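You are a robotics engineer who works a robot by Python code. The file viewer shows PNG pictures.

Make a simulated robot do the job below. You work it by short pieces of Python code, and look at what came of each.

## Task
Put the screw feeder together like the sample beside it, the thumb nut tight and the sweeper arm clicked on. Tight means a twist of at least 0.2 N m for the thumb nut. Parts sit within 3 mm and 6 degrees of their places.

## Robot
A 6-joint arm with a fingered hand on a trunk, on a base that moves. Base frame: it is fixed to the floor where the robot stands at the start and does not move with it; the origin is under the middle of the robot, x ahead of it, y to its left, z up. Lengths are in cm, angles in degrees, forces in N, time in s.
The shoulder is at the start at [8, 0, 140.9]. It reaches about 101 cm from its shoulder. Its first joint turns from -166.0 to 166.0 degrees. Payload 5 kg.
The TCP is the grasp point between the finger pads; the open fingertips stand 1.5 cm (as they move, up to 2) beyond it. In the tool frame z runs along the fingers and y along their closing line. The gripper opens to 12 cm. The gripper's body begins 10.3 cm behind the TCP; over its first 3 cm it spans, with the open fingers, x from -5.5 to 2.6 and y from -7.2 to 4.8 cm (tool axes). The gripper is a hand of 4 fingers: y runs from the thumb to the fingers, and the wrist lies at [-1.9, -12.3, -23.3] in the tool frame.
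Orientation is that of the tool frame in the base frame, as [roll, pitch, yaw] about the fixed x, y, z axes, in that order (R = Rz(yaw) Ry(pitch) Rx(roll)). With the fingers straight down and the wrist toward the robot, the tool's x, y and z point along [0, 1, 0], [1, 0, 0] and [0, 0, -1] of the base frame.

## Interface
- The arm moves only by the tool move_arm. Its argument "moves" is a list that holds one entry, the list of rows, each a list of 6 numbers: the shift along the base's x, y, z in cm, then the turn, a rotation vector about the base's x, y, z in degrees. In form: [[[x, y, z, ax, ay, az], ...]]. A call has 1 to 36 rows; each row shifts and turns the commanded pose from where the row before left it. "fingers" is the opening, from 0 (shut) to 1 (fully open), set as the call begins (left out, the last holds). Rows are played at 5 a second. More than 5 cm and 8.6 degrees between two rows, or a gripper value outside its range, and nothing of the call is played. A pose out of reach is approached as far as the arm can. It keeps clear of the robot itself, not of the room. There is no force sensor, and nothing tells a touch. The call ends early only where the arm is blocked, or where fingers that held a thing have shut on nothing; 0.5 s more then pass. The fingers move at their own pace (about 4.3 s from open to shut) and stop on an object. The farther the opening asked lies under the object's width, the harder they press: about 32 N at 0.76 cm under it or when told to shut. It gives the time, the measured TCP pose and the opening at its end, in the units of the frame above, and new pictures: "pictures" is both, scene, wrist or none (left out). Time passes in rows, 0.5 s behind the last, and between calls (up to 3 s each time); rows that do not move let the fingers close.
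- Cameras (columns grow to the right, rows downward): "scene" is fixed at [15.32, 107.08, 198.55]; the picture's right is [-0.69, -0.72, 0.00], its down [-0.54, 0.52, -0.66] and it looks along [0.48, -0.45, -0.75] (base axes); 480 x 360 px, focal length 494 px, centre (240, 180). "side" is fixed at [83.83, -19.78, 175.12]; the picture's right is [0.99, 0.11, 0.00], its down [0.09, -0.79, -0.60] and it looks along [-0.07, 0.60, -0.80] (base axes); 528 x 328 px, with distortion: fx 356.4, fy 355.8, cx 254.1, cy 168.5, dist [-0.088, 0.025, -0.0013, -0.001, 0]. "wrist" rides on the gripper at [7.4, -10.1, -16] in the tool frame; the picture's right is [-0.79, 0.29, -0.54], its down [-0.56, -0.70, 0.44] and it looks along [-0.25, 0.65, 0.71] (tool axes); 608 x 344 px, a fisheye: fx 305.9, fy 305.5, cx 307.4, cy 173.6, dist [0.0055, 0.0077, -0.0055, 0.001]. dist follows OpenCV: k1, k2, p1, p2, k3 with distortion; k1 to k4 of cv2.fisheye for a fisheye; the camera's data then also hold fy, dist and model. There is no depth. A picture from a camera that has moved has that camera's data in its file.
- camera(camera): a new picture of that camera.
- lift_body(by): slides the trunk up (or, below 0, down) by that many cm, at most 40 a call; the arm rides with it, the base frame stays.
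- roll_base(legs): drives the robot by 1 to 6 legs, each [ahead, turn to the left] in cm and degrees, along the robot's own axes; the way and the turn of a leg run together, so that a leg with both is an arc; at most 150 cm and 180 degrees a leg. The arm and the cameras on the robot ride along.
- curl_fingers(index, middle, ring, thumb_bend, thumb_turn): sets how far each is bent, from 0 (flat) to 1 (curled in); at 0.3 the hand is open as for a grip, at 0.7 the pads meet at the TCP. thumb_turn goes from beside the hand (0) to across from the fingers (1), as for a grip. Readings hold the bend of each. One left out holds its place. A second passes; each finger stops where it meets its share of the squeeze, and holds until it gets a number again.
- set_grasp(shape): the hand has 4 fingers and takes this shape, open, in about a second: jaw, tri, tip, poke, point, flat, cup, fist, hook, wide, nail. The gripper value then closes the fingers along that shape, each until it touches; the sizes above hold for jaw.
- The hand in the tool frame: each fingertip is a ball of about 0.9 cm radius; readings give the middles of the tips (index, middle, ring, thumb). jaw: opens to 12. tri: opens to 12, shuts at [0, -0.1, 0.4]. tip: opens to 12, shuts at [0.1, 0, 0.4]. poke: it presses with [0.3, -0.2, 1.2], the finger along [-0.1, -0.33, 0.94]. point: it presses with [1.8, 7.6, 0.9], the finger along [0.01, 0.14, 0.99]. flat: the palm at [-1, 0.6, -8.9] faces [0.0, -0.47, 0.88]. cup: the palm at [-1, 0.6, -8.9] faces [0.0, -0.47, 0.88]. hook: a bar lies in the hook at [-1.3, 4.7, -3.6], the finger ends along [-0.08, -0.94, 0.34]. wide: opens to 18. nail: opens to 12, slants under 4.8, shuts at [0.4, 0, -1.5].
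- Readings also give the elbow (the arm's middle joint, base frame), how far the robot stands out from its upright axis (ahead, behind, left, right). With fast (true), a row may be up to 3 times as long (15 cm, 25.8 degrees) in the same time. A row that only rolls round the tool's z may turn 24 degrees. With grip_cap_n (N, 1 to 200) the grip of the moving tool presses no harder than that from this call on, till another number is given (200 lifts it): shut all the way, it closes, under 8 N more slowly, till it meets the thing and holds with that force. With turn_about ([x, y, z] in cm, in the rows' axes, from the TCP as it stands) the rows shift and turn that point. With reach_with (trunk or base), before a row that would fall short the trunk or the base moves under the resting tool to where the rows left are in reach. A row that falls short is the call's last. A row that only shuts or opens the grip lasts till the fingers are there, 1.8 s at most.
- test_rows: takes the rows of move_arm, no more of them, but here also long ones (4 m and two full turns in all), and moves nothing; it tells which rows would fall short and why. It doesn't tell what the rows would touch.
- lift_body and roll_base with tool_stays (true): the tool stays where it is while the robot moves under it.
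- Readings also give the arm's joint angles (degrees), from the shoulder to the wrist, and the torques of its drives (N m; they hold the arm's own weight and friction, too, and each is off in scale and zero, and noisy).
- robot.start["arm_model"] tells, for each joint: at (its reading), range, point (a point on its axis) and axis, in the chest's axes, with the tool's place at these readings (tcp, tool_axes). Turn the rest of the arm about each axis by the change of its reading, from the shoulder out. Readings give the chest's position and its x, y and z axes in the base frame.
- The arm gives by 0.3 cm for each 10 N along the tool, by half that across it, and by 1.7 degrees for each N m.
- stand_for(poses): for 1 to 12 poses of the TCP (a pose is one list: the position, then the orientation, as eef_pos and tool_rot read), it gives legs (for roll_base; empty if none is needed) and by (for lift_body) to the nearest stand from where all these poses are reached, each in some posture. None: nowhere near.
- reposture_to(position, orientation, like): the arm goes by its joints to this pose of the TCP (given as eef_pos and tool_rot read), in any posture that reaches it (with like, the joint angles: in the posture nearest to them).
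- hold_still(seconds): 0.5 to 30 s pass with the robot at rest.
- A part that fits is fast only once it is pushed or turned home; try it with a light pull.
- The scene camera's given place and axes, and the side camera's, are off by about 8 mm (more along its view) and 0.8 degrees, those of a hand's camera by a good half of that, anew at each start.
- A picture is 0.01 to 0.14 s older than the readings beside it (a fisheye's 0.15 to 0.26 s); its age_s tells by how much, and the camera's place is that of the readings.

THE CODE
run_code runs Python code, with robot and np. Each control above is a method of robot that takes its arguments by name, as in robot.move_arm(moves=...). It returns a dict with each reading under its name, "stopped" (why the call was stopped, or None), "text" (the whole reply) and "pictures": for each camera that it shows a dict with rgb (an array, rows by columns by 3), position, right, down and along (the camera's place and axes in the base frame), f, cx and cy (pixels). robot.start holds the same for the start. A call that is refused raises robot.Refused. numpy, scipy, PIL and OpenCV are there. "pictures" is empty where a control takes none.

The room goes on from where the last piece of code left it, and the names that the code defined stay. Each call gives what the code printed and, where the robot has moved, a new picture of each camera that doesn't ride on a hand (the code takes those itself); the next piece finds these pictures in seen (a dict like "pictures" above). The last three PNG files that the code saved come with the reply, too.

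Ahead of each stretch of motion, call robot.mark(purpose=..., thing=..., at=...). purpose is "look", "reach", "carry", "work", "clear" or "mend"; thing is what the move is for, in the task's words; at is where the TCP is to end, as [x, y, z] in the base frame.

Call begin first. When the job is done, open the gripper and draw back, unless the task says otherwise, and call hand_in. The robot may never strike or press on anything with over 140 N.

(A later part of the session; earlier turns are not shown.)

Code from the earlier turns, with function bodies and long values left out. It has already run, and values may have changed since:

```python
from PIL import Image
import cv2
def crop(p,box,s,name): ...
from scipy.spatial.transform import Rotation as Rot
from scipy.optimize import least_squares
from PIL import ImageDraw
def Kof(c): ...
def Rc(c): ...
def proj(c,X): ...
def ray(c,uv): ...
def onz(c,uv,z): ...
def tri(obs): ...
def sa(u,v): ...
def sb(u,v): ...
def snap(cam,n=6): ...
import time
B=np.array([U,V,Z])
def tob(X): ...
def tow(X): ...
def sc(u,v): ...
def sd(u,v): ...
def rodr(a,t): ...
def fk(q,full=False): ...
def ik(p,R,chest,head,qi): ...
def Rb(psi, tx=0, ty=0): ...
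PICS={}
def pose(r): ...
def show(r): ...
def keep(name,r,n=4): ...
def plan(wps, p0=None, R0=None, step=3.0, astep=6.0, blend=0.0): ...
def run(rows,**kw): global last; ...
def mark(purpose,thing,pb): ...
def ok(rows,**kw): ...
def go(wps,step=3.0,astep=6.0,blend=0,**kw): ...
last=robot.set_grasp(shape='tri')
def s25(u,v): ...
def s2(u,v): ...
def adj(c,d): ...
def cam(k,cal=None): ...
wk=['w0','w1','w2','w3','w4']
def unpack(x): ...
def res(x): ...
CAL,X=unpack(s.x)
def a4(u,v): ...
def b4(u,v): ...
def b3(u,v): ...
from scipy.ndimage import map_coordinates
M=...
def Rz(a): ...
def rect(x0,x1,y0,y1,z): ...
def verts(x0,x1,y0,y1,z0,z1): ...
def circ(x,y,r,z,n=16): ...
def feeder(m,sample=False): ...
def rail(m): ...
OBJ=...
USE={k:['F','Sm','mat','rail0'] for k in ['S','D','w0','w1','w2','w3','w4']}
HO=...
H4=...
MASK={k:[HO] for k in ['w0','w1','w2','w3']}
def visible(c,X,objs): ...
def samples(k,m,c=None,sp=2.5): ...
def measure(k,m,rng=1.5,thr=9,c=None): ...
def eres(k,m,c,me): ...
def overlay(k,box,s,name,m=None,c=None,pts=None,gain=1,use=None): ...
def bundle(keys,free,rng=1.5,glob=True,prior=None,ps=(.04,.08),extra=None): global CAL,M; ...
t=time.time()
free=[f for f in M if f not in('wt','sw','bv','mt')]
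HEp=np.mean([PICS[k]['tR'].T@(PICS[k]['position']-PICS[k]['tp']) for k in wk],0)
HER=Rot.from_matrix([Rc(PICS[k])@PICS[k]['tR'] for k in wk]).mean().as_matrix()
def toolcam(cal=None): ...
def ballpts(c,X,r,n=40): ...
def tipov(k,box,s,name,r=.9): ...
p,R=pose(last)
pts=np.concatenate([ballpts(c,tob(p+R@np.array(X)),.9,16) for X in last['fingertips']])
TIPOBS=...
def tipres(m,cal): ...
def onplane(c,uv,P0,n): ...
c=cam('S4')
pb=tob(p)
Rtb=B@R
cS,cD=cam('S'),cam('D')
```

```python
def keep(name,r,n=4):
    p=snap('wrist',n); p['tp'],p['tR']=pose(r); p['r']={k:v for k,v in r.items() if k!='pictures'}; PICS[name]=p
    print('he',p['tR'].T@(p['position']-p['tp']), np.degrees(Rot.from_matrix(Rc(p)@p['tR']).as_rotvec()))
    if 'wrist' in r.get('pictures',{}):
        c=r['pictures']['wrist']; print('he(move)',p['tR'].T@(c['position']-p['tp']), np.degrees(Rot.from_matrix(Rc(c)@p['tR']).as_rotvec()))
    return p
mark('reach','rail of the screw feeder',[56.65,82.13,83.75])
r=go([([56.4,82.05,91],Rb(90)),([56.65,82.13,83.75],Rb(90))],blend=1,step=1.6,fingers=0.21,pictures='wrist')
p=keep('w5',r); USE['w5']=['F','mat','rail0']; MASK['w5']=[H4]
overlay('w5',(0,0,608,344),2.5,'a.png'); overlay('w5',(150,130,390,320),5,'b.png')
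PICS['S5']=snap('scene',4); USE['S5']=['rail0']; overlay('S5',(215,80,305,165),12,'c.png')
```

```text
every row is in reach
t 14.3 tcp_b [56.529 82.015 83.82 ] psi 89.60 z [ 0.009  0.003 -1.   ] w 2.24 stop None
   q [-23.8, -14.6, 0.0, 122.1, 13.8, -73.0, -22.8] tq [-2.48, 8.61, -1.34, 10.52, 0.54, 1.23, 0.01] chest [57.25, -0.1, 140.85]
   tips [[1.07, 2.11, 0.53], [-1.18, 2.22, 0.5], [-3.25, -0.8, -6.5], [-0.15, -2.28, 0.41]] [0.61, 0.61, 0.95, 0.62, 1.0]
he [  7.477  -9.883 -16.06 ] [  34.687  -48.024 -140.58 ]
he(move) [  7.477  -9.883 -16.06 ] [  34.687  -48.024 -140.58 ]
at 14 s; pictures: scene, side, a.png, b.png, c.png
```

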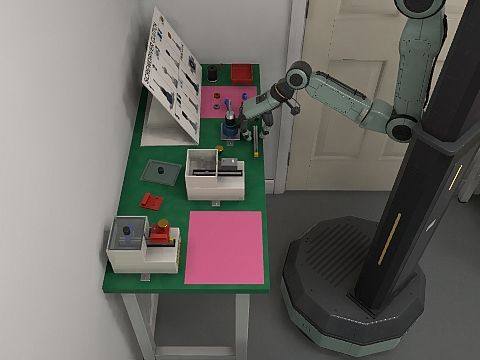

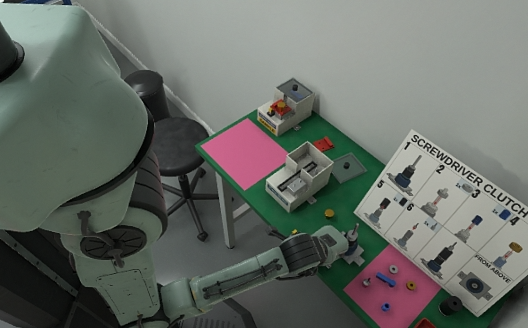

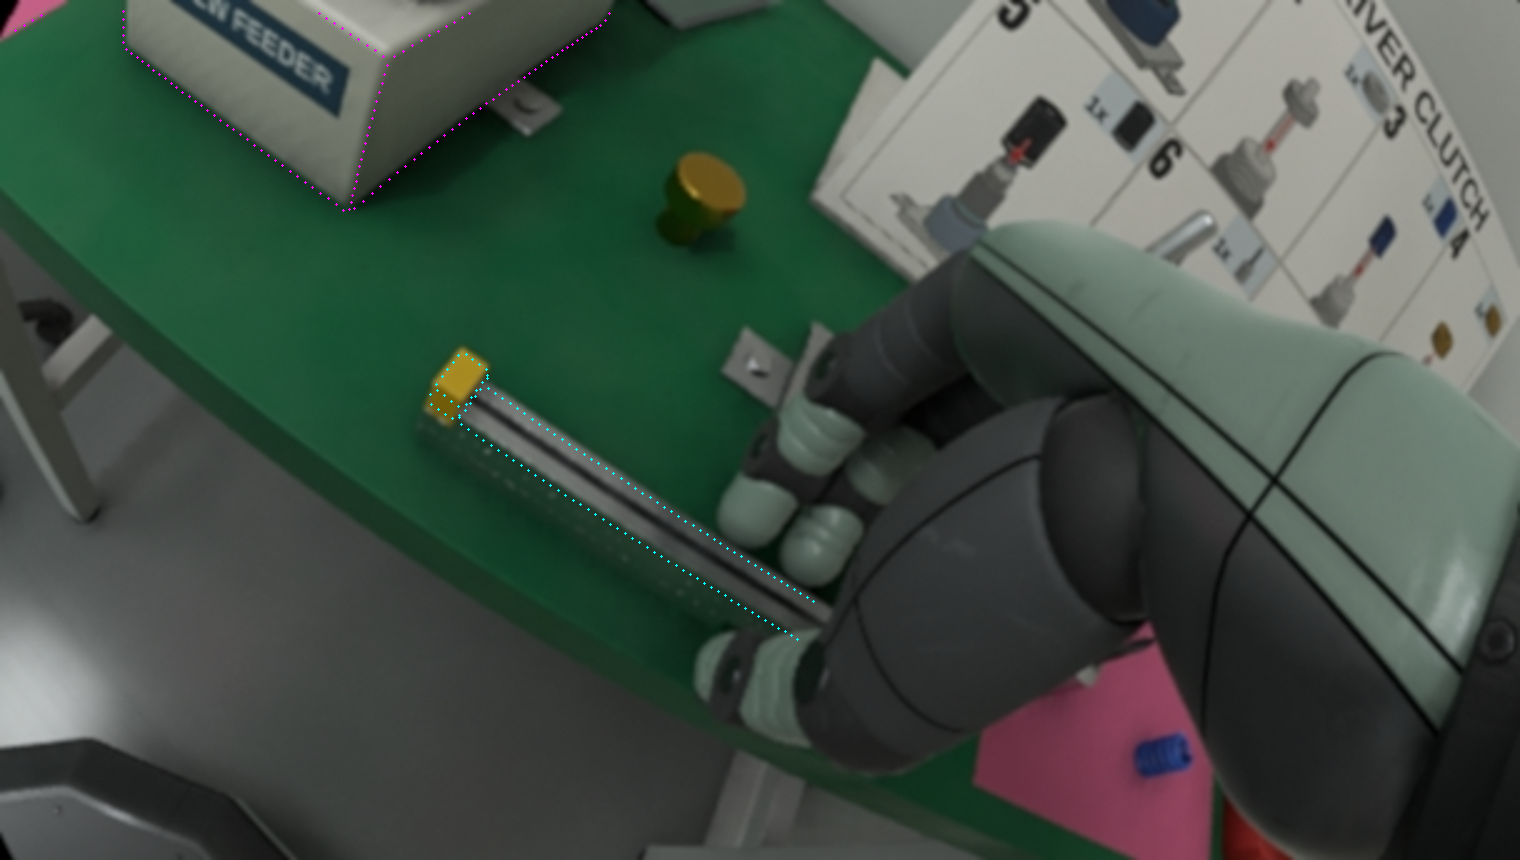

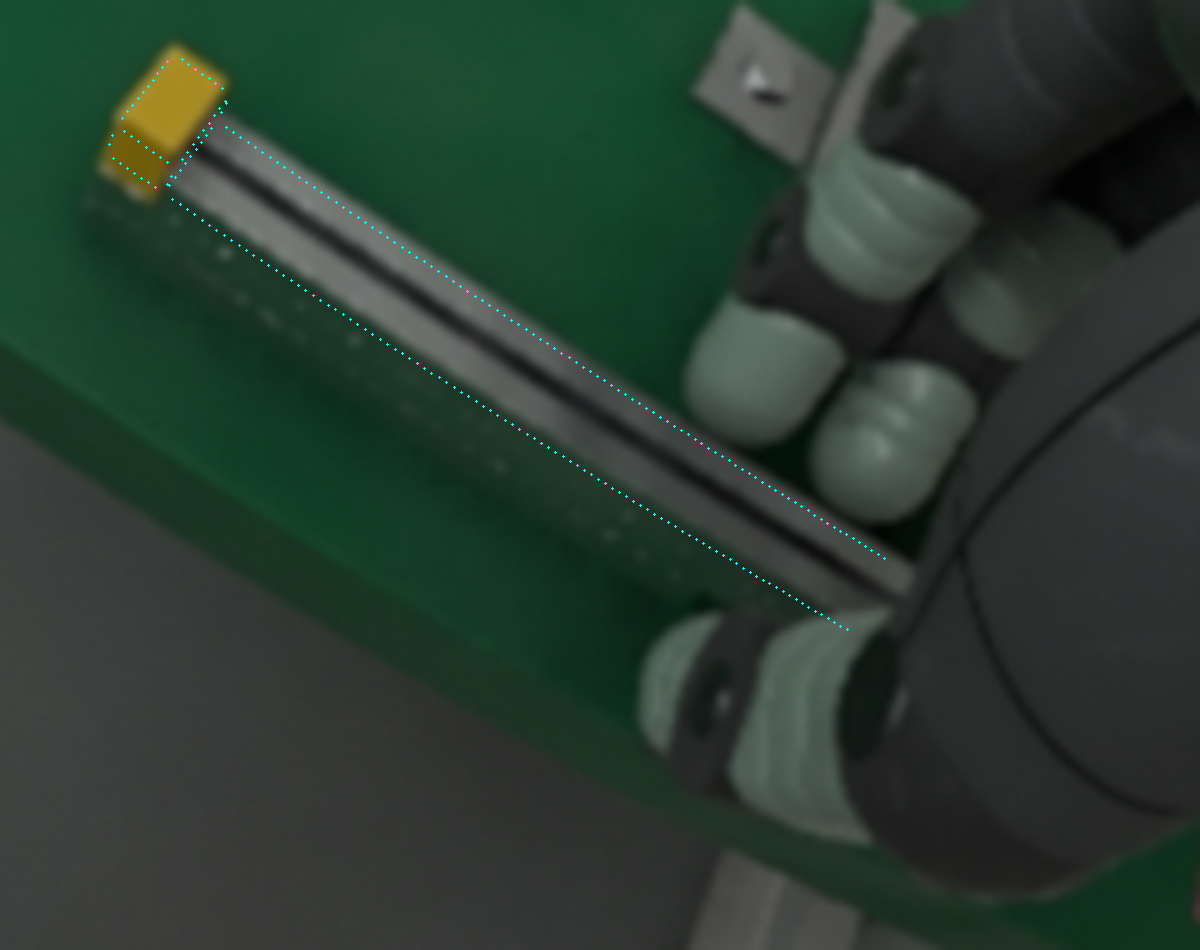

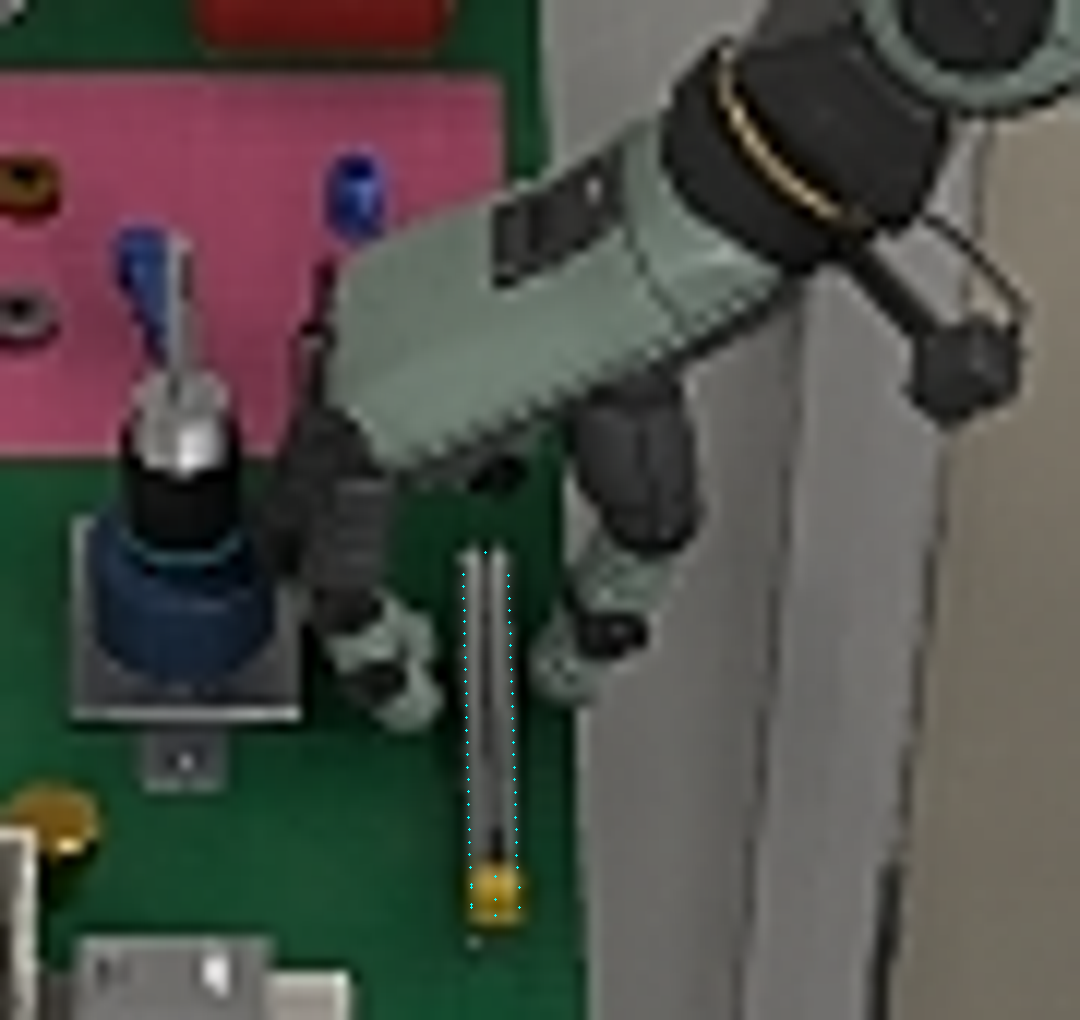

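```python
def rail(m):
    g=type('o',(),m)
    E=rect(-g.rl+g.yl,g.rl,-g.rw,g.rw,g.rh)+rect(-g.rl,-g.rl+g.yl,-g.yw,g.yw,g.yh)+rect(-g.rl,-g.rl+g.yl,-g.yw,g.yw,g.yb)+verts(-g.rl,-g.rl+g.yl,-g.yw,g.yw,g.yb,g.yh)
    return np.array(E,float),np.array([(-g.rl+.05,g.rl,-g.rw,g.rw,0,g.rh),(-g.rl,-g.rl+g.yl,-g.yw,g.yw,g.yb,g.yh)])
M.update(yw=.65,yb=1.5,yh=2.45); free+=['yw','yb']
wk=['w0','w1','w2','w3','w4','w5']
HEp=np.mean([PICS[k]['tR'].T@(PICS[k]['position']-PICS[k]['tp']) for k in wk],0)
HER=Rot.from_matrix([Rc(PICS[k])@PICS[k]['tR'] for k in wk]).mean().as_matrix()
MIX=0.5
def cam(k,cal=None):
    cal=cal or CAL; c=dict(PICS[k])
    if k[0] in 'SD': c=adj(c,cal[k[0]])
    else:
        c['position']=(1-MIX)*c['position']+MIX*(c['tp']+c['tR']@HEp)
        c['right'],c['down'],c['along']=(1-MIX)*Rc(c)+MIX*HER@c['tR'].T
        c=adj(c,cal['he']+cal.get(k,0))
    c['position']=tob(c['position'])
    for a in ('right','down','along'): c[a]=tob(c[a])
    return c
for MIX in (0,1,.5):
    print('MIX',MIX); bundle(['S','D']+wk,free,2.5 if MIX==0 else 1.5,extra=tipres,ps=(.06,.1))
overlay('w5',(0,0,608,344),2.5,'a.png'); overlay('w5',(150,130,390,320),5,'b.png',gain=1.7)
```

```text
MIX 0
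tz=82.002(0.121) fu=35.442(0.084) fv=94.493(0.065) fa=-0.132(0.106) su=10.487(0.101) sv=112.207(0.079) sa=-0.298(0.145) bw=5.498(0.010) bl=8.470(0.018) dh=5.714(0.032) hh=11.045(0.040) hy=-0.469(0.039) cw=1.028(0.013) cy0=-7.885(0.034) cy1=7.075(0.049) cz=6.545(0.051) ct=0.340(0.018) kx0=1.382(0.019) kx1=4.385(0.021) ky0=-6.340(0.037) ky1=-1.530(0.032) kz=7.971(0.056) mu=13.912(0.098) mv=91.467(0.078) ma=0.058(0.127) mw=12.148(0.026) ml=10.590(0.022) ru=53.832(0.137) rv=82.034(0.089) ra=-0.071(0.158) rl=7.091(0.110) rw=0.632(0.007) rh=1.885(0.105) yl=0.827(0.026) yh=2.501(0.104) yw=0.622(0.020) yb=1.148(0.133)
he [ 0.143  0.11   0.255 -0.281  0.077  0.137] [0.043 0.06  0.153 0.083 0.089 0.1  ] 
S [ 0.328  0.33  -0.344 -0.18   0.173 -0.343]  n 471 med 0.33
D [ 0.474  0.097 -0.419 -0.118  0.145  0.122]  n 402 med 0.18
w0 [-0.01   0.002 -0.001 -0.003 -0.056 -0.026]  n 248 med 0.20
w1 [-0.02   0.074 -0.037 -0.181 -0.026 -0.085]  n 167 med 0.16
w2 [ 0.017 -0.033  0.042  0.025  0.109  0.026]  n 202 med 0.22
w3 [-0.058 -0.016  0.135  0.037  0.08  -0.042]  n 649 med 0.11
w4 [ 0.037 -0.073 -0.101  0.154 -0.08   0.172]  n 597 med 0.16
w5 [ 0.03   0.045 -0.037 -0.052 -0.025 -0.028]  n 296 med 0.09
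MIX 1
tz=81.984(0.121) fu=35.427(0.084) fv=94.470(0.065) fa=-0.083(0.107) su=10.448(0.101) sv=112.161(0.079) sa=-0.270(0.144) bw=5.500(0.010) bl=8.476(0.018) dh=5.762(0.033) hh=11.044(0.039) hy=-0.479(0.038) cw=1.033(0.012) cy0=-7.907(0.033) cy1=7.034(0.047) cz=6.590(0.049) ct=0.354(0.016) kx0=1.376(0.019) kx1=4.378(0.021) ky0=-6.328(0.038) ky1=-1.544(0.032) kz=7.994(0.057) mu=13.880(0.098) mv=91.430(0.077) ma=0.008(0.125) mw=12.146(0.026) ml=10.590(0.022) ru=53.807(0.137) rv=82.032(0.088) ra=-0.006(0.161) rl=7.081(0.110) rw=0.633(0.007) rh=1.862(0.104) yl=0.815(0.025) yh=2.481(0.104) yw=0.624(0.022) yb=1.125(0.132)
he [ 0.146  0.073  0.214 -0.357  0.052  0.074] [0.043 0.06  0.153 0.083 0.089 0.099] 
S [ 0.436  0.244 -0.262 -0.236  0.14  -0.361]  n 455 med 0.29
D [ 0.479  0.025 -0.443 -0.156  0.121  0.119]  n 404 med 0.16
w0 [-0.012 -0.     0.007 -0.007 -0.063 -0.032]  n 243 med 0.20
w1 [-0.02   0.08  -0.    -0.149 -0.006 -0.096]  n 169 med 0.17
w2 [ 0.003 -0.044 -0.002  0.002  0.048  0.061]  n 188 med 0.15
w3 [-0.03  -0.02   0.12  -0.003  0.056  0.01 ]  n 660 med 0.09
w4 [ 0.018 -0.029 -0.107  0.112 -0.042  0.112]  n 575 med 0.15
w5 [ 0.03   0.011 -0.02   0.02   0.002 -0.044]  n 262 med 0.06
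MIX 0.5
tz=81.997(0.121) fu=35.418(0.084) fv=94.472(0.065) fa=-0.094(0.106) su=10.440(0.101) sv=112.172(0.079) sa=-0.295(0.143) bw=5.503(0.010) bl=8.479(0.018) dh=5.743(0.032) hh=11.041(0.040) hy=-0.479(0.038) cw=1.031(0.012) cy0=-7.899(0.033) cy1=7.052(0.047) cz=6.572(0.048) ct=0.350(0.016) kx0=1.379(0.019) kx1=4.383(0.021) ky0=-6.340(0.037) ky1=-1.537(0.032) kz=7.991(0.056) mu=13.872(0.098) mv=91.428(0.077) ma=0.053(0.126) mw=12.150(0.026) ml=10.590(0.022) ru=53.809(0.137) rv=82.018(0.088) ra=-0.034(0.157) rl=7.083(0.110) rw=0.633(0.007) rh=1.881(0.104) yl=0.817(0.025) yh=2.500(0.104) yw=0.623(0.021) yb=1.141(0.129)
he [ 0.148  0.077  0.21  -0.344  0.05   0.083] [0.043 0.06  0.153 0.083 0.088 0.099] 
S [ 0.395  0.295 -0.287 -0.215  0.157 -0.371]  n 462 med 0.31
D [ 0.497  0.044 -0.47  -0.142  0.11   0.122]  n 406 med 0.15
w0 [-0.011  0.002  0.005 -0.007 -0.055 -0.04 ]  n 232 med 0.18
w1 [-0.021  0.075 -0.02  -0.167 -0.017 -0.087]  n 170 med 0.17
w2 [ 0.007 -0.04   0.022  0.016  0.075  0.046]  n 185 med 0.17
w3 [-0.046 -0.018  0.13   0.022  0.066 -0.015]  n 658 med 0.10
w4 [ 0.025 -0.053 -0.104  0.134 -0.058  0.145]  n 593 med 0.16
w5 [ 0.035  0.032 -0.036 -0.022 -0.018 -0.037]  n 294 med 0.08
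at 14 s; pictures: a.png, b.png
```

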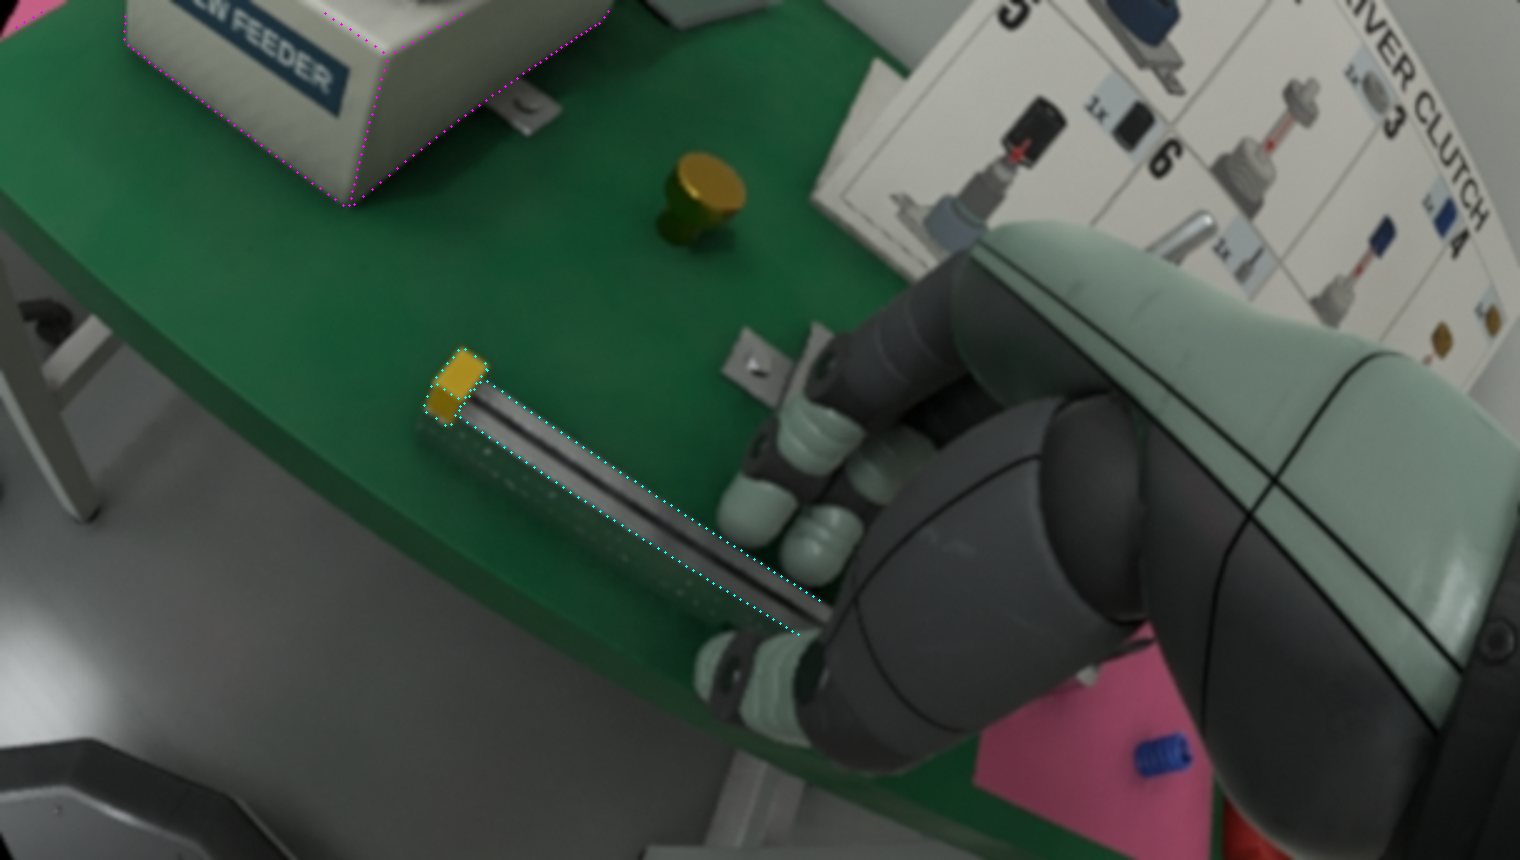

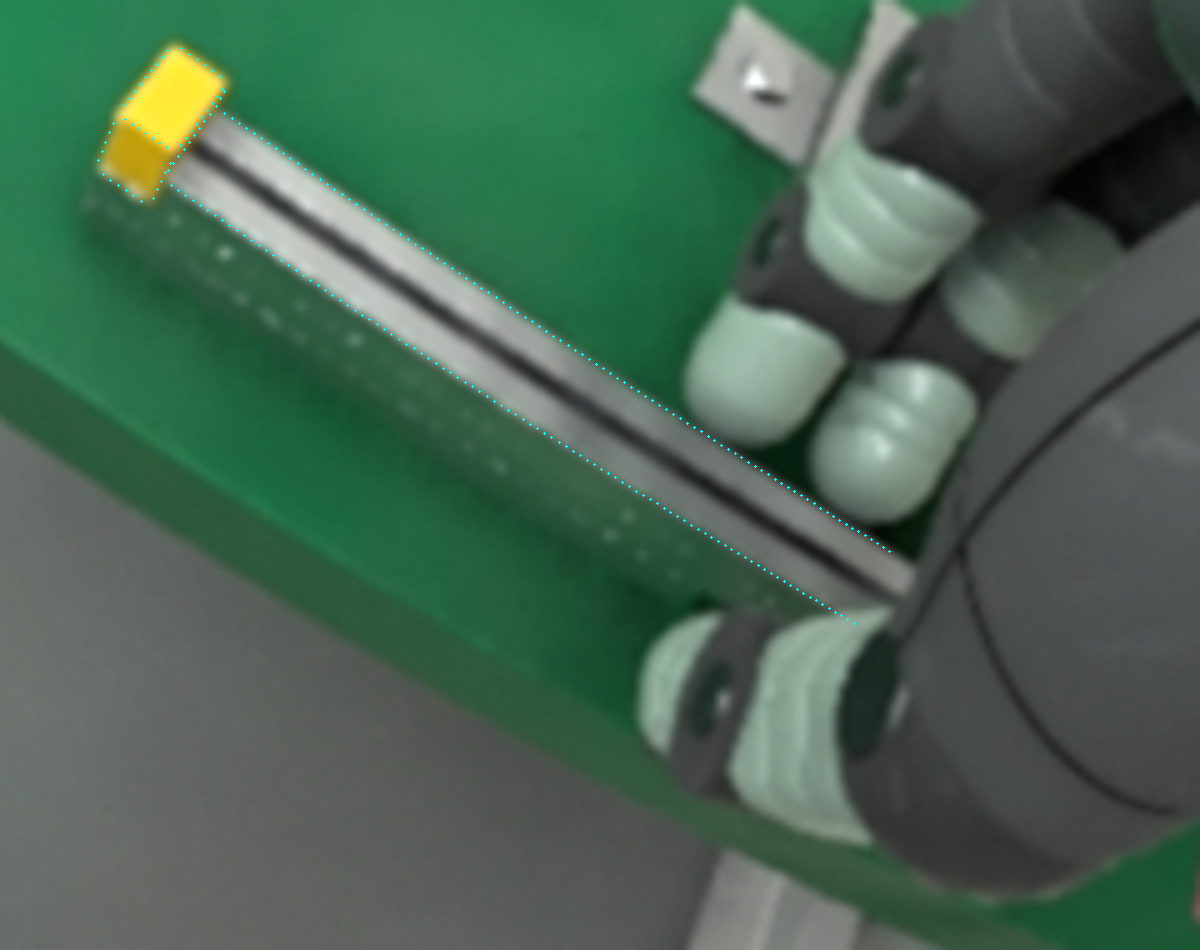

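```python
MIX=.75
r=run([[0]*6],fingers=0,grip_cap_n=20)
p=keep('w6',r); USE['w6']=['F','mat','rail0']; MASK['w6']=[H4]
overlay('w6',(150,130,390,320),5,'b.png',gain=1.7)
PICS['S6']=snap('scene',4); USE['S6']=['rail0']; overlay('S6',(215,80,305,165),12,'c.png')
```

```text
t 15.8 tcp_b [56.528 82.001 83.8  ] psi 89.60 z [ 0.009  0.003 -1.   ] w 0.59 stop None
   q [-23.8, -14.6, 0.0, 122.2, 13.7, -72.9, -22.8] tq [-2.17, 9.31, -1.09, 10.87, 0.57, 1.12, 0.05] chest [57.26, -0.09, 140.85]
   tips [[1.03, 1.08, 0.53], [-1.12, 1.2, 0.4], [-3.24, -0.86, -7.19], [0.01, -1.35, 0.38]] [0.68, 0.69, 0.99, 0.67, 1.0]
he [  7.506  -9.882 -16.061] [  34.738  -48.028 -140.594]
at 16 s; pictures: scene, side, b.png, c.png
```

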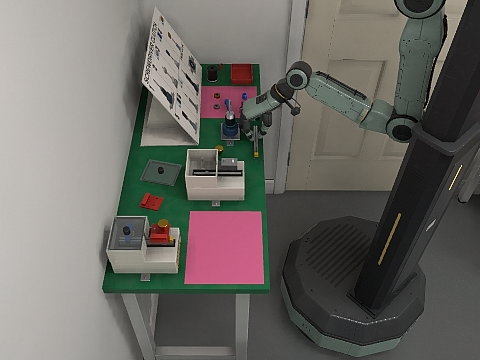

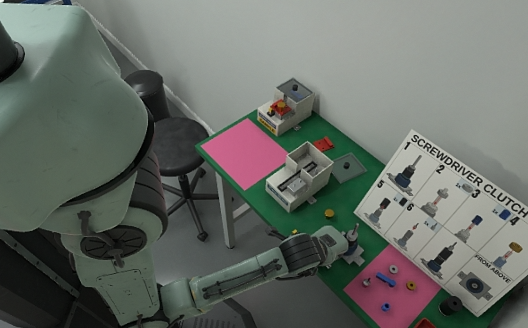

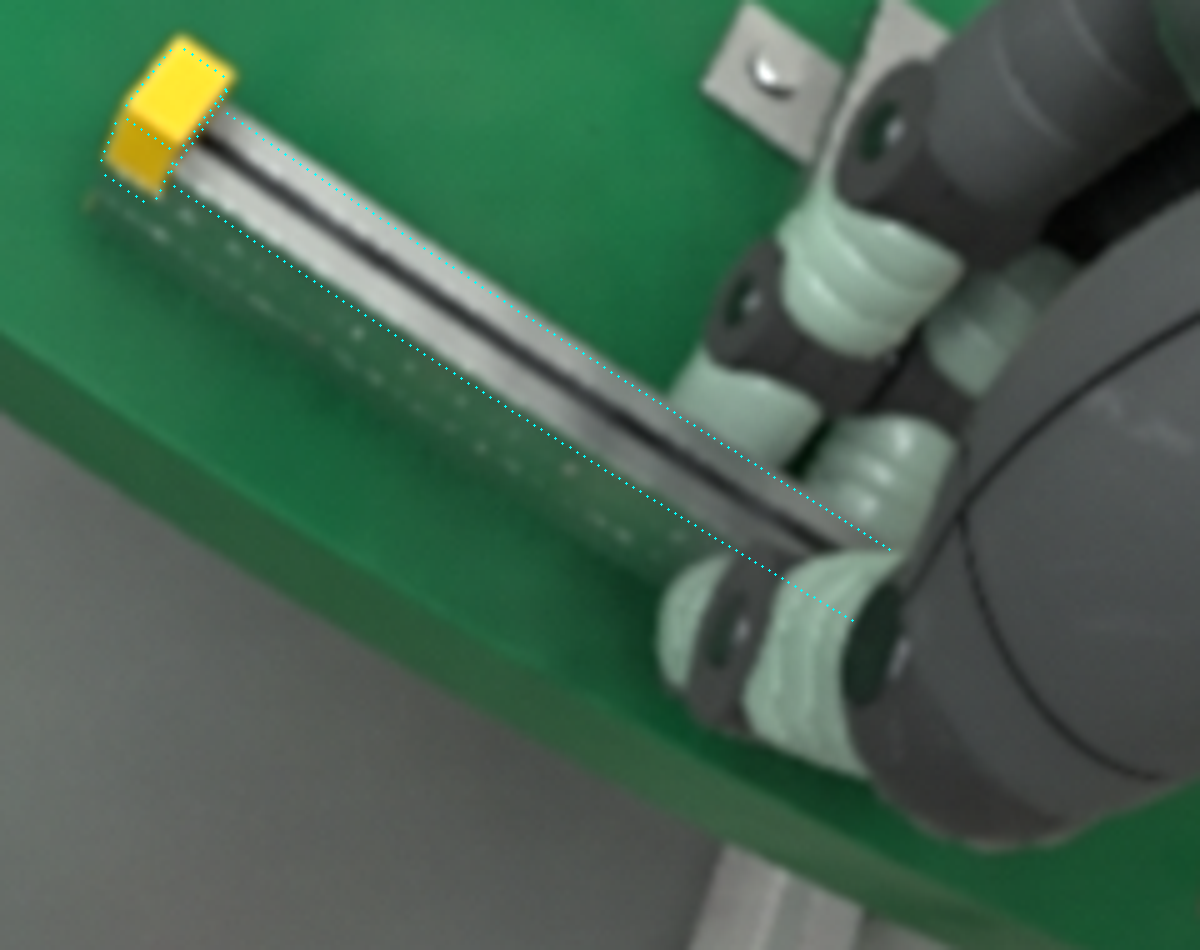

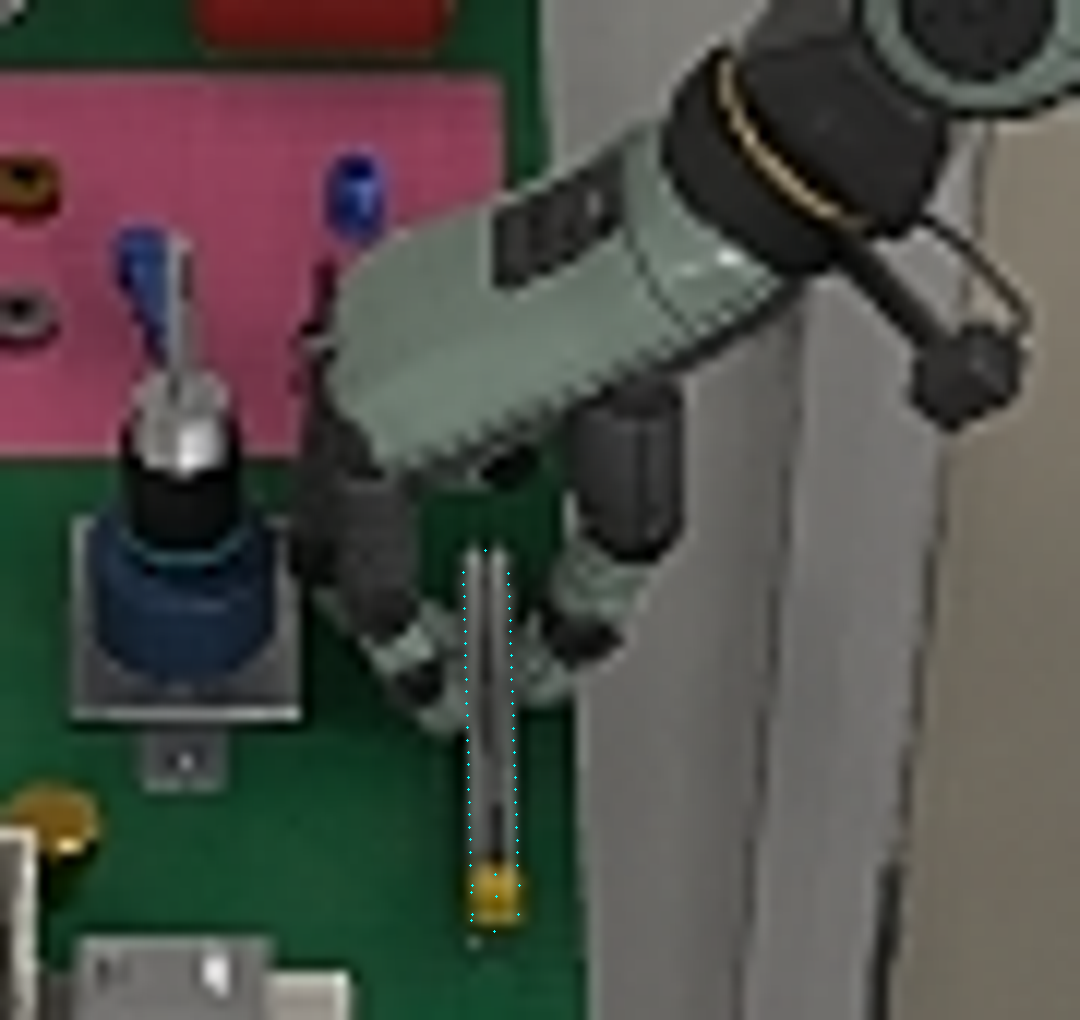

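```python
for cz in (146,149,152):
    print(cz)
    for k,(pb_,psi) in {'a':([50,83,97],105),'b':([42,90,97.5],140),'c':([35.4,96.8,97],180),'d':([35.4,96.8,90],180),'plate':([30,116,84],106),'pl2':([35.4,90.5,97],180),'nut':([38,89.5,94],180),'nut2':([38,89.5,94],60),'nut3':([38,89.5,94],40),'lid':([41,112,85],165)}.items():
        q,e=ik(tow(pb_),Rb(psi),np.array([57.26,-.1,cz]),-.4,[-50,20,0,100,0,-70,0]); print('  ',k,np.round(q),round(e,2))
p_,R_=pose(last); c=cam('S6'); pb=tob(p_); Rtb=B@R_
for u,v in [(420,730),(385,690),(350,635),(315,600),(290,540),(570,695),(620,650),(645,590),(680,530)]:
    X=onplane(c,(215+u/12-.5,80+v/12-.5),pb+Rtb[:,0]*(-1.1 if u<500 else 0),Rtb[:,0]); X2=onplane(c,(215+u/12-.5,80+v/12-.5),pb+Rtb[:,0]*(1.1),Rtb[:,0]); print((X-pb)@Rtb,(X2-pb)@Rtb)
```

```text
146
   a [-31.  -9.   0. 132.  18. -90. -26.] 0.0
   b [-39.   6.   0. 116.  31. -99. -46.] 0.0
   c [ -47.   26.    0.   87.   39. -108.  -76.] 0.0
   d [-47.  24.   0.  78.  38. -99. -83.] 0.0
   plate [-58.  38.   0.  43.   4. -44.  -6.] 0.0
   pl2 [ -47.   17.    0.  100.   40. -112.  -73.] 0.0
   nut [ -43.   15.    0.   98.   40. -110.  -78.] 0.0
   nut2 [-70.  -0.   0. 117. -29. -92.  45.] 0.0
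   nut3 [ -73.    5.    0.  111.  -37. -103.   64.] 0.0
   lid [-42.  55.   0.  12.  41. -65. -97.] 0.84
149
   a [-31. -11.   0. 128.  18. -84. -27.] 0.0
   b [-39.   5.   0. 112.  31. -94. -49.] 0.0
   c [ -47.   25.    0.   83.   38. -104.  -79.] 0.0
   d [-47.  23.   0.  73.  37. -95. -86.] 0.0
   plate [-58.  41.   0.  31.   5. -36.  -7.] 0.0
   pl2 [ -47.   16.    0.   97.   39. -108.  -76.] 0.0
   nut [ -43.   13.    0.   95.   39. -107.  -81.] 0.0
   nut2 [-70.  -1.   0. 113. -29. -88.  48.] 0.0
   nut3 [-73.   4.   0. 108. -36. -99.  67.] 0.0
   lid [-42.  53.   0.  12.  41. -62. -99.] 2.06
152
   a [-31. -13.   0. 124.  18. -79. -29.] 0.0
   b [-39.   3.   0. 109.  31. -90. -51.] 0.0
   c [ -47.   24.    0.   79.   38. -101.  -82.] 0.0
   d [-47.  24.   0.  68.  37. -91. -89.] 0.0
   plate [-58.  48.   0.  12.   7. -23. -10.] 0.62
   pl2 [ -47.   15.    0.   93.   38. -104.  -79.] 0.0
   nut [ -43.   13.    0.   91.   38. -103.  -85.] 0.0
   nut2 [-70.  -2.   0. 109. -29. -83.  50.] 0.0
   nut3 [-73.   3.   0. 104. -36. -95.  70.] 0.0
   lid [ -42.   51.    0.   12.   42.  -59. -101.] 3.37
[-1.1    1.816  3.895] [1.1   1.882 1.694]
[-1.1    2.843  2.319] [1.1   2.89  0.148]
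[-1.1    3.864  0.184] [ 1.1    3.892 -1.949]
[-1.1    4.857 -1.148] [ 1.1    4.867 -3.256]
[-1.1    5.569 -3.409] [ 1.1    5.566 -5.476]
[-0.    -2.314  1.343] [ 1.1   -2.242  0.257]
[-0.    -3.625 -0.429] [ 1.1   -3.541 -1.499]
[-0.    -4.196 -2.729] [ 1.1   -4.107 -3.778]
[-0.    -5.028 -4.985] [ 1.1   -4.931 -6.013]
at 16 s; pictures: none, as the robot has not moved
```

```python
mark('carry','rail of the screw feeder',[35.5,96.8,90.3])
last=robot.lift_body(by=7); show(last)
r=go([([53,82,96],Rb(97)),([43,87,97.5],Rb(140,-2)),([35.5,96.8,96.3],Rb(180,-4))],blend=2,step=2.6,astep=6.5)
p=keep('w7',r); USE['w7']=['F','Sm','mat']; MASK['w7']=[H4]
overlay('w7',(0,0,608,344),2.5,'a.png')
PICS['S7']=snap('scene',6); PICS['D7']=snap('side',6); USE['S7']=USE['D7']=['F']
crop(PICS['S7'],(165,100,265,205),10,'b.png'); crop(PICS['D7'],(250,110,360,220),10,'c.png')
```

```text
t 17.2 tcp_b [56.559 82.099 90.78 ] psi 89.50 z [ 0.002  0.003 -1.   ] w 0.58 stop None
   q [-23.6, -14.5, 0.0, 122.2, 14.1, -73.2, -23.0] tq [-2.18, 11.13, -1.54, 11.32, 0.67, 1.31, 0.15] chest [57.41, -0.12, 147.96]
   tips [[1.03, 1.08, 0.53], [-1.12, 1.2, 0.4], [-3.33, -0.59, -7.62], [0.01, -1.35, 0.38]] [0.68, 0.69, 1.0, 0.67, 1.0]
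every row is in reach
t 21.2 tcp_b [35.382 96.73  96.37 ] psi -179.89 z [-0.07   0.002 -0.998] w 0.58 stop None
   q [-45.0, 24.2, 0.0, 83.2, 42.6, -104.2, -79.9] tq [-1.93, 29.13, -1.57, 9.73, 1.4, 0.09, 0.2] chest [57.42, -0.09, 147.95]
   tips [[1.03, 1.08, 0.53], [-1.12, 1.2, 0.4], [-3.33, -0.59, -7.62], [0.01, -1.35, 0.38]] [0.68, 0.69, 1.0, 0.67, 1.0]
he [  7.307 -10.249 -15.997] [  34.851  -48.076 -140.516]
at 21 s; pictures: scene, side, a.png, b.png, c.png
```

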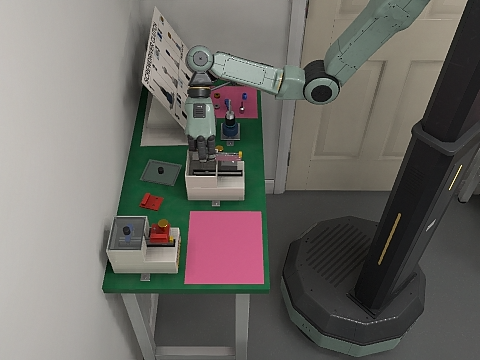

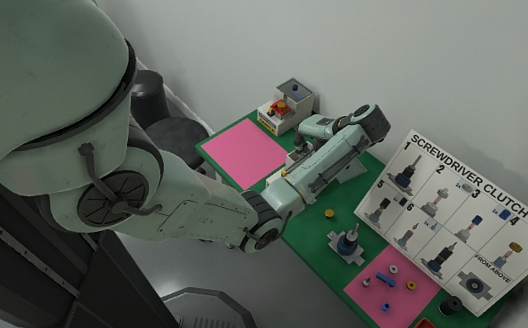

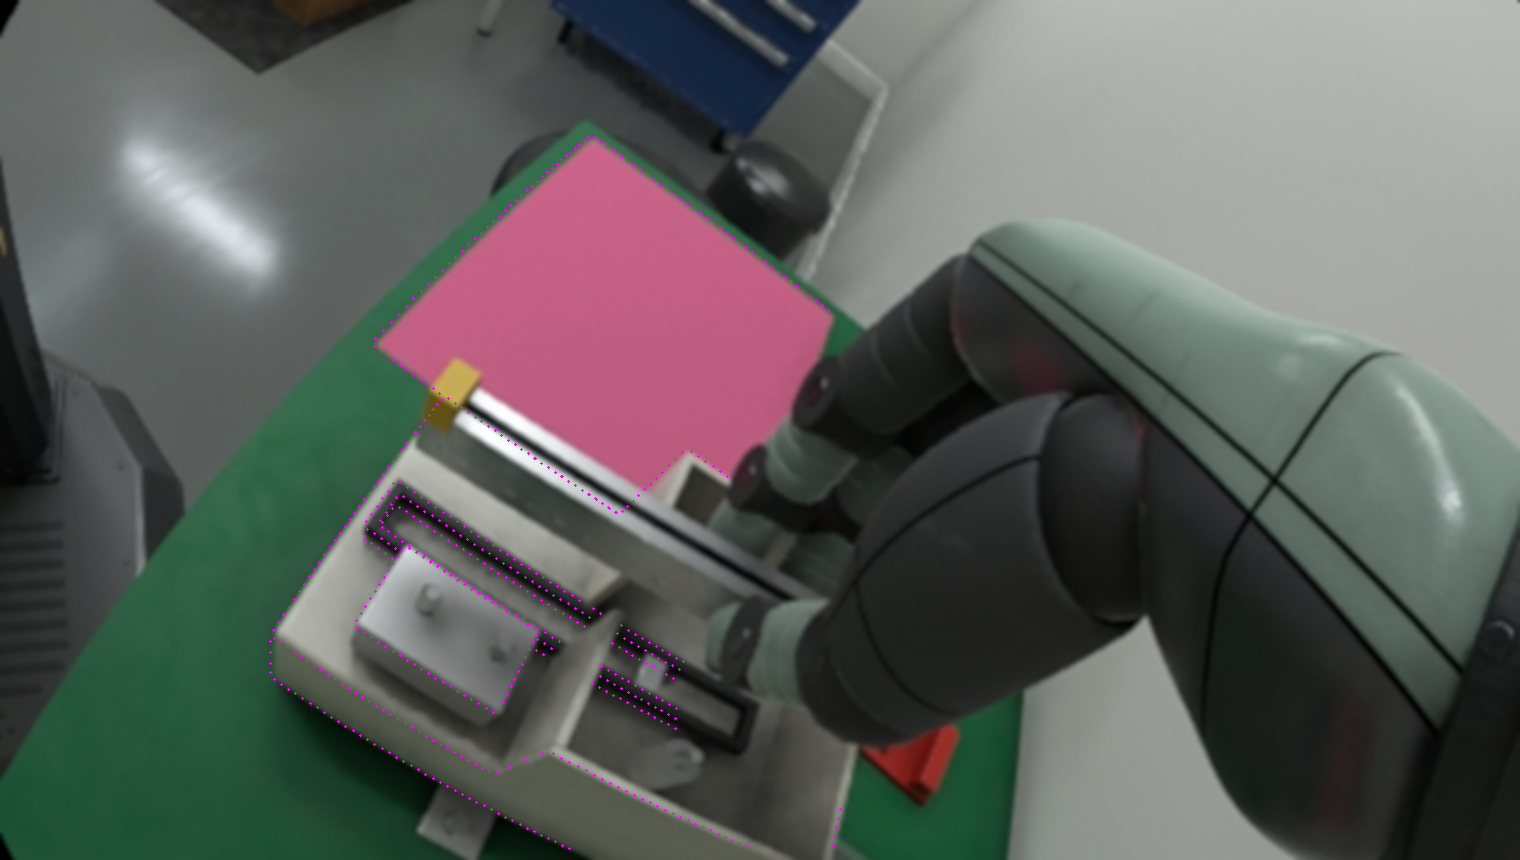

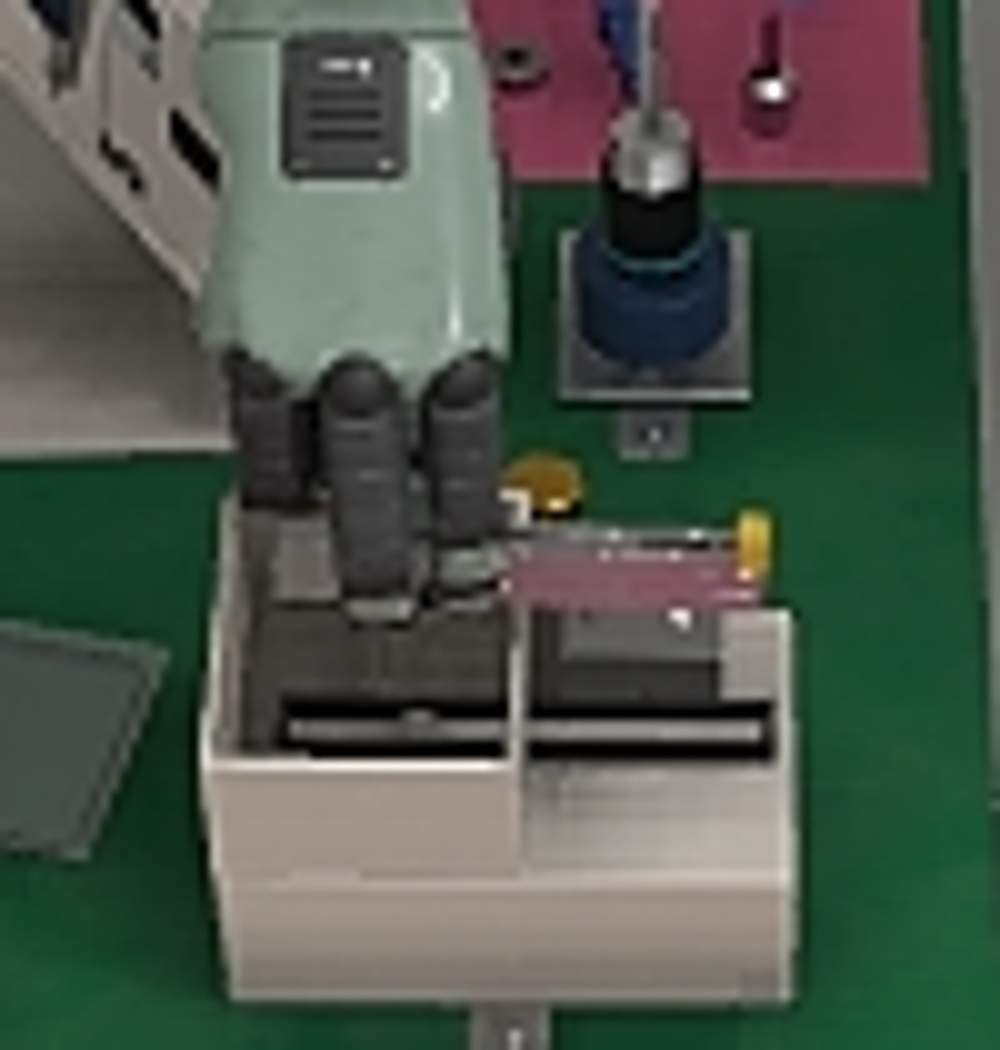

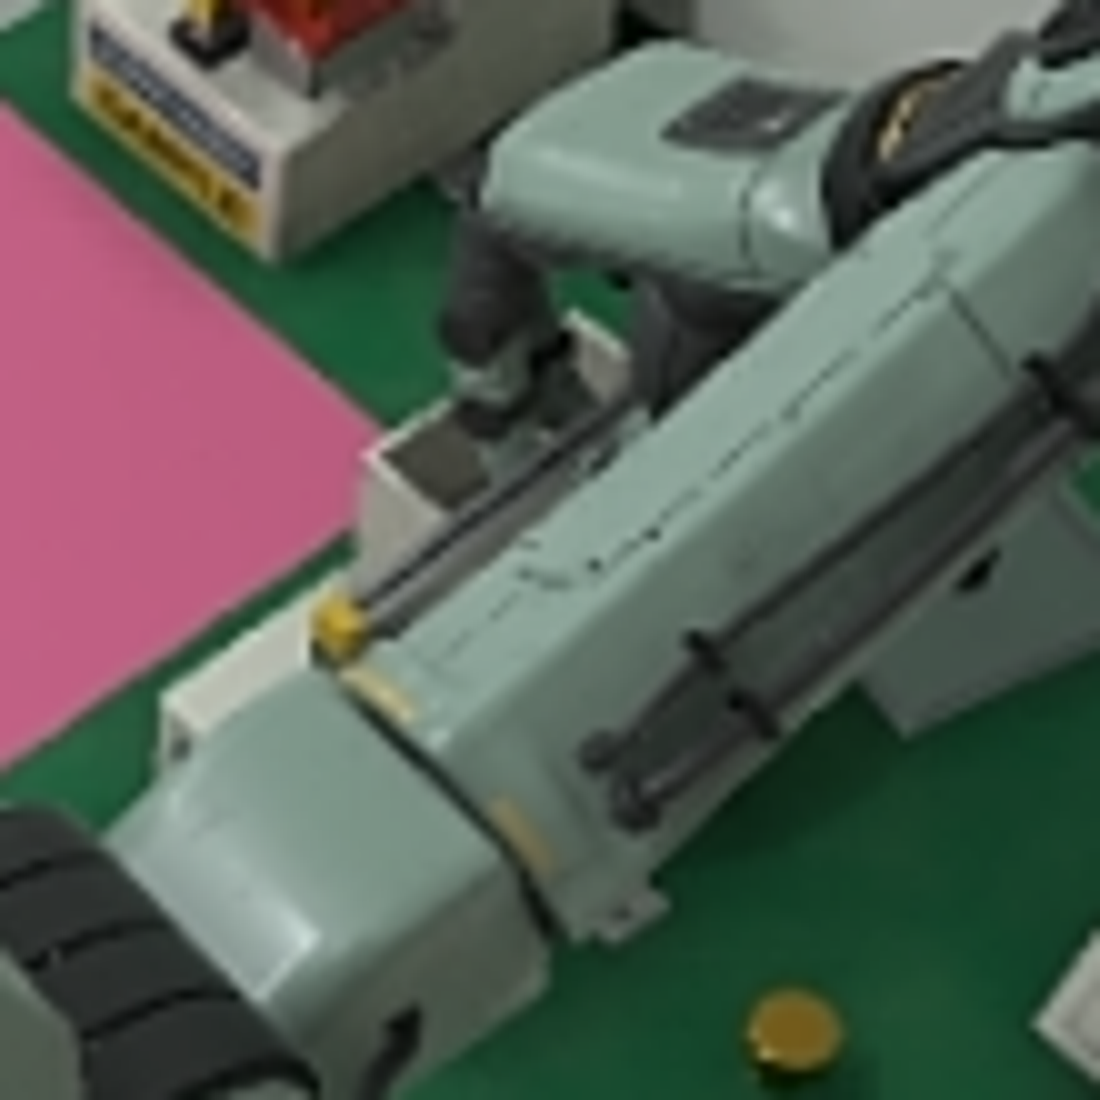

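```python
def rail2(m):
    E,Bx=rail(m); g=type('o',(),m)
    return np.concatenate([E,np.array(rect(-g.rl,g.rl,-g.rw,g.rw,g.rb)+verts(-g.rl,g.rl,-g.rw,g.rw,g.rb,g.yb))]),Bx
M['rb']=0.
def P6(n): return [n+a for a in ('x','y','z','a','b','c')]
def getpose(m,n):
    v=[m[a] for a in P6(n)]; return Rot.from_euler('zyx',[v[5],v[4],v[3]],degrees=True).as_matrix(),np.array(v[:3])
def setpose(n,R,t):
    e=Rot.from_matrix(R).as_euler('zyx',degrees=True); M.update(zip(P6(n),[float(x) for x in list(t)+[e[2],e[1],e[0]]]))
def newobj(n,shape,R,t): 
    setpose(n,R,t); OBJ[n]=lambda m,k,n=n,shape=shape: getpose(m,n)+shape(m)
def truetool(k):
    c=cam(k); tc=toolcam(); R=Rc(c).T@Rc(tc); return R,c['position']-R@tc['position']
def carry(R,t,k0,k1):
    R0,t0=truetool(k0); R1,t1=truetool(k1); return R1@R0.T@R, t1+R1@R0.T@(t-t0)
def toF(X): return (np.array(X)-[M['fu'],M['fv'],M['tz']])@Rz(M['fa'])
def fromF(X): return np.array(X)@Rz(M['fa']).T+[M['fu'],M['fv'],M['tz']]
newobj('r7',rail2,*carry(Rz(M['ra']),np.array([M['ru'],M['rv'],M['tz']]),'w5','w7'))
H7=np.array([(1520,860),(1280,860),(1140,640),(1000,730),(880,760),(720,700),(695,650),(710,600),(770,595),(700,530),(730,440),(830,330),(1000,210),(1100,220),(1250,300),(1400,335),(1520,430)])/2.5
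USE['w7']=['F','mat','r7']; MASK['w7']=[H7]; USE['S7']=USE['D7']=['F','r7']
MASK['S7']=[np.array([(190,0),(520,0),(520,630),(190,630)])/10+[165,100]]
MASK['D7']=[np.array([(0,800),(320,660),(400,640),(560,480),(620,400),(560,450),(500,480),(430,330),(480,0),(1100,0),(1100,450),(560,1100),(0,1100)])/10+[250,110]]
overlay('w7',(100,130,360,344),5,'a.png'); overlay('S7',(165,130,265,205),10,'b.png'); overlay('D7',(260,130,330,200),14,'c.png')
```

```text
at 21 s; pictures: a.png, b.png, c.png
```

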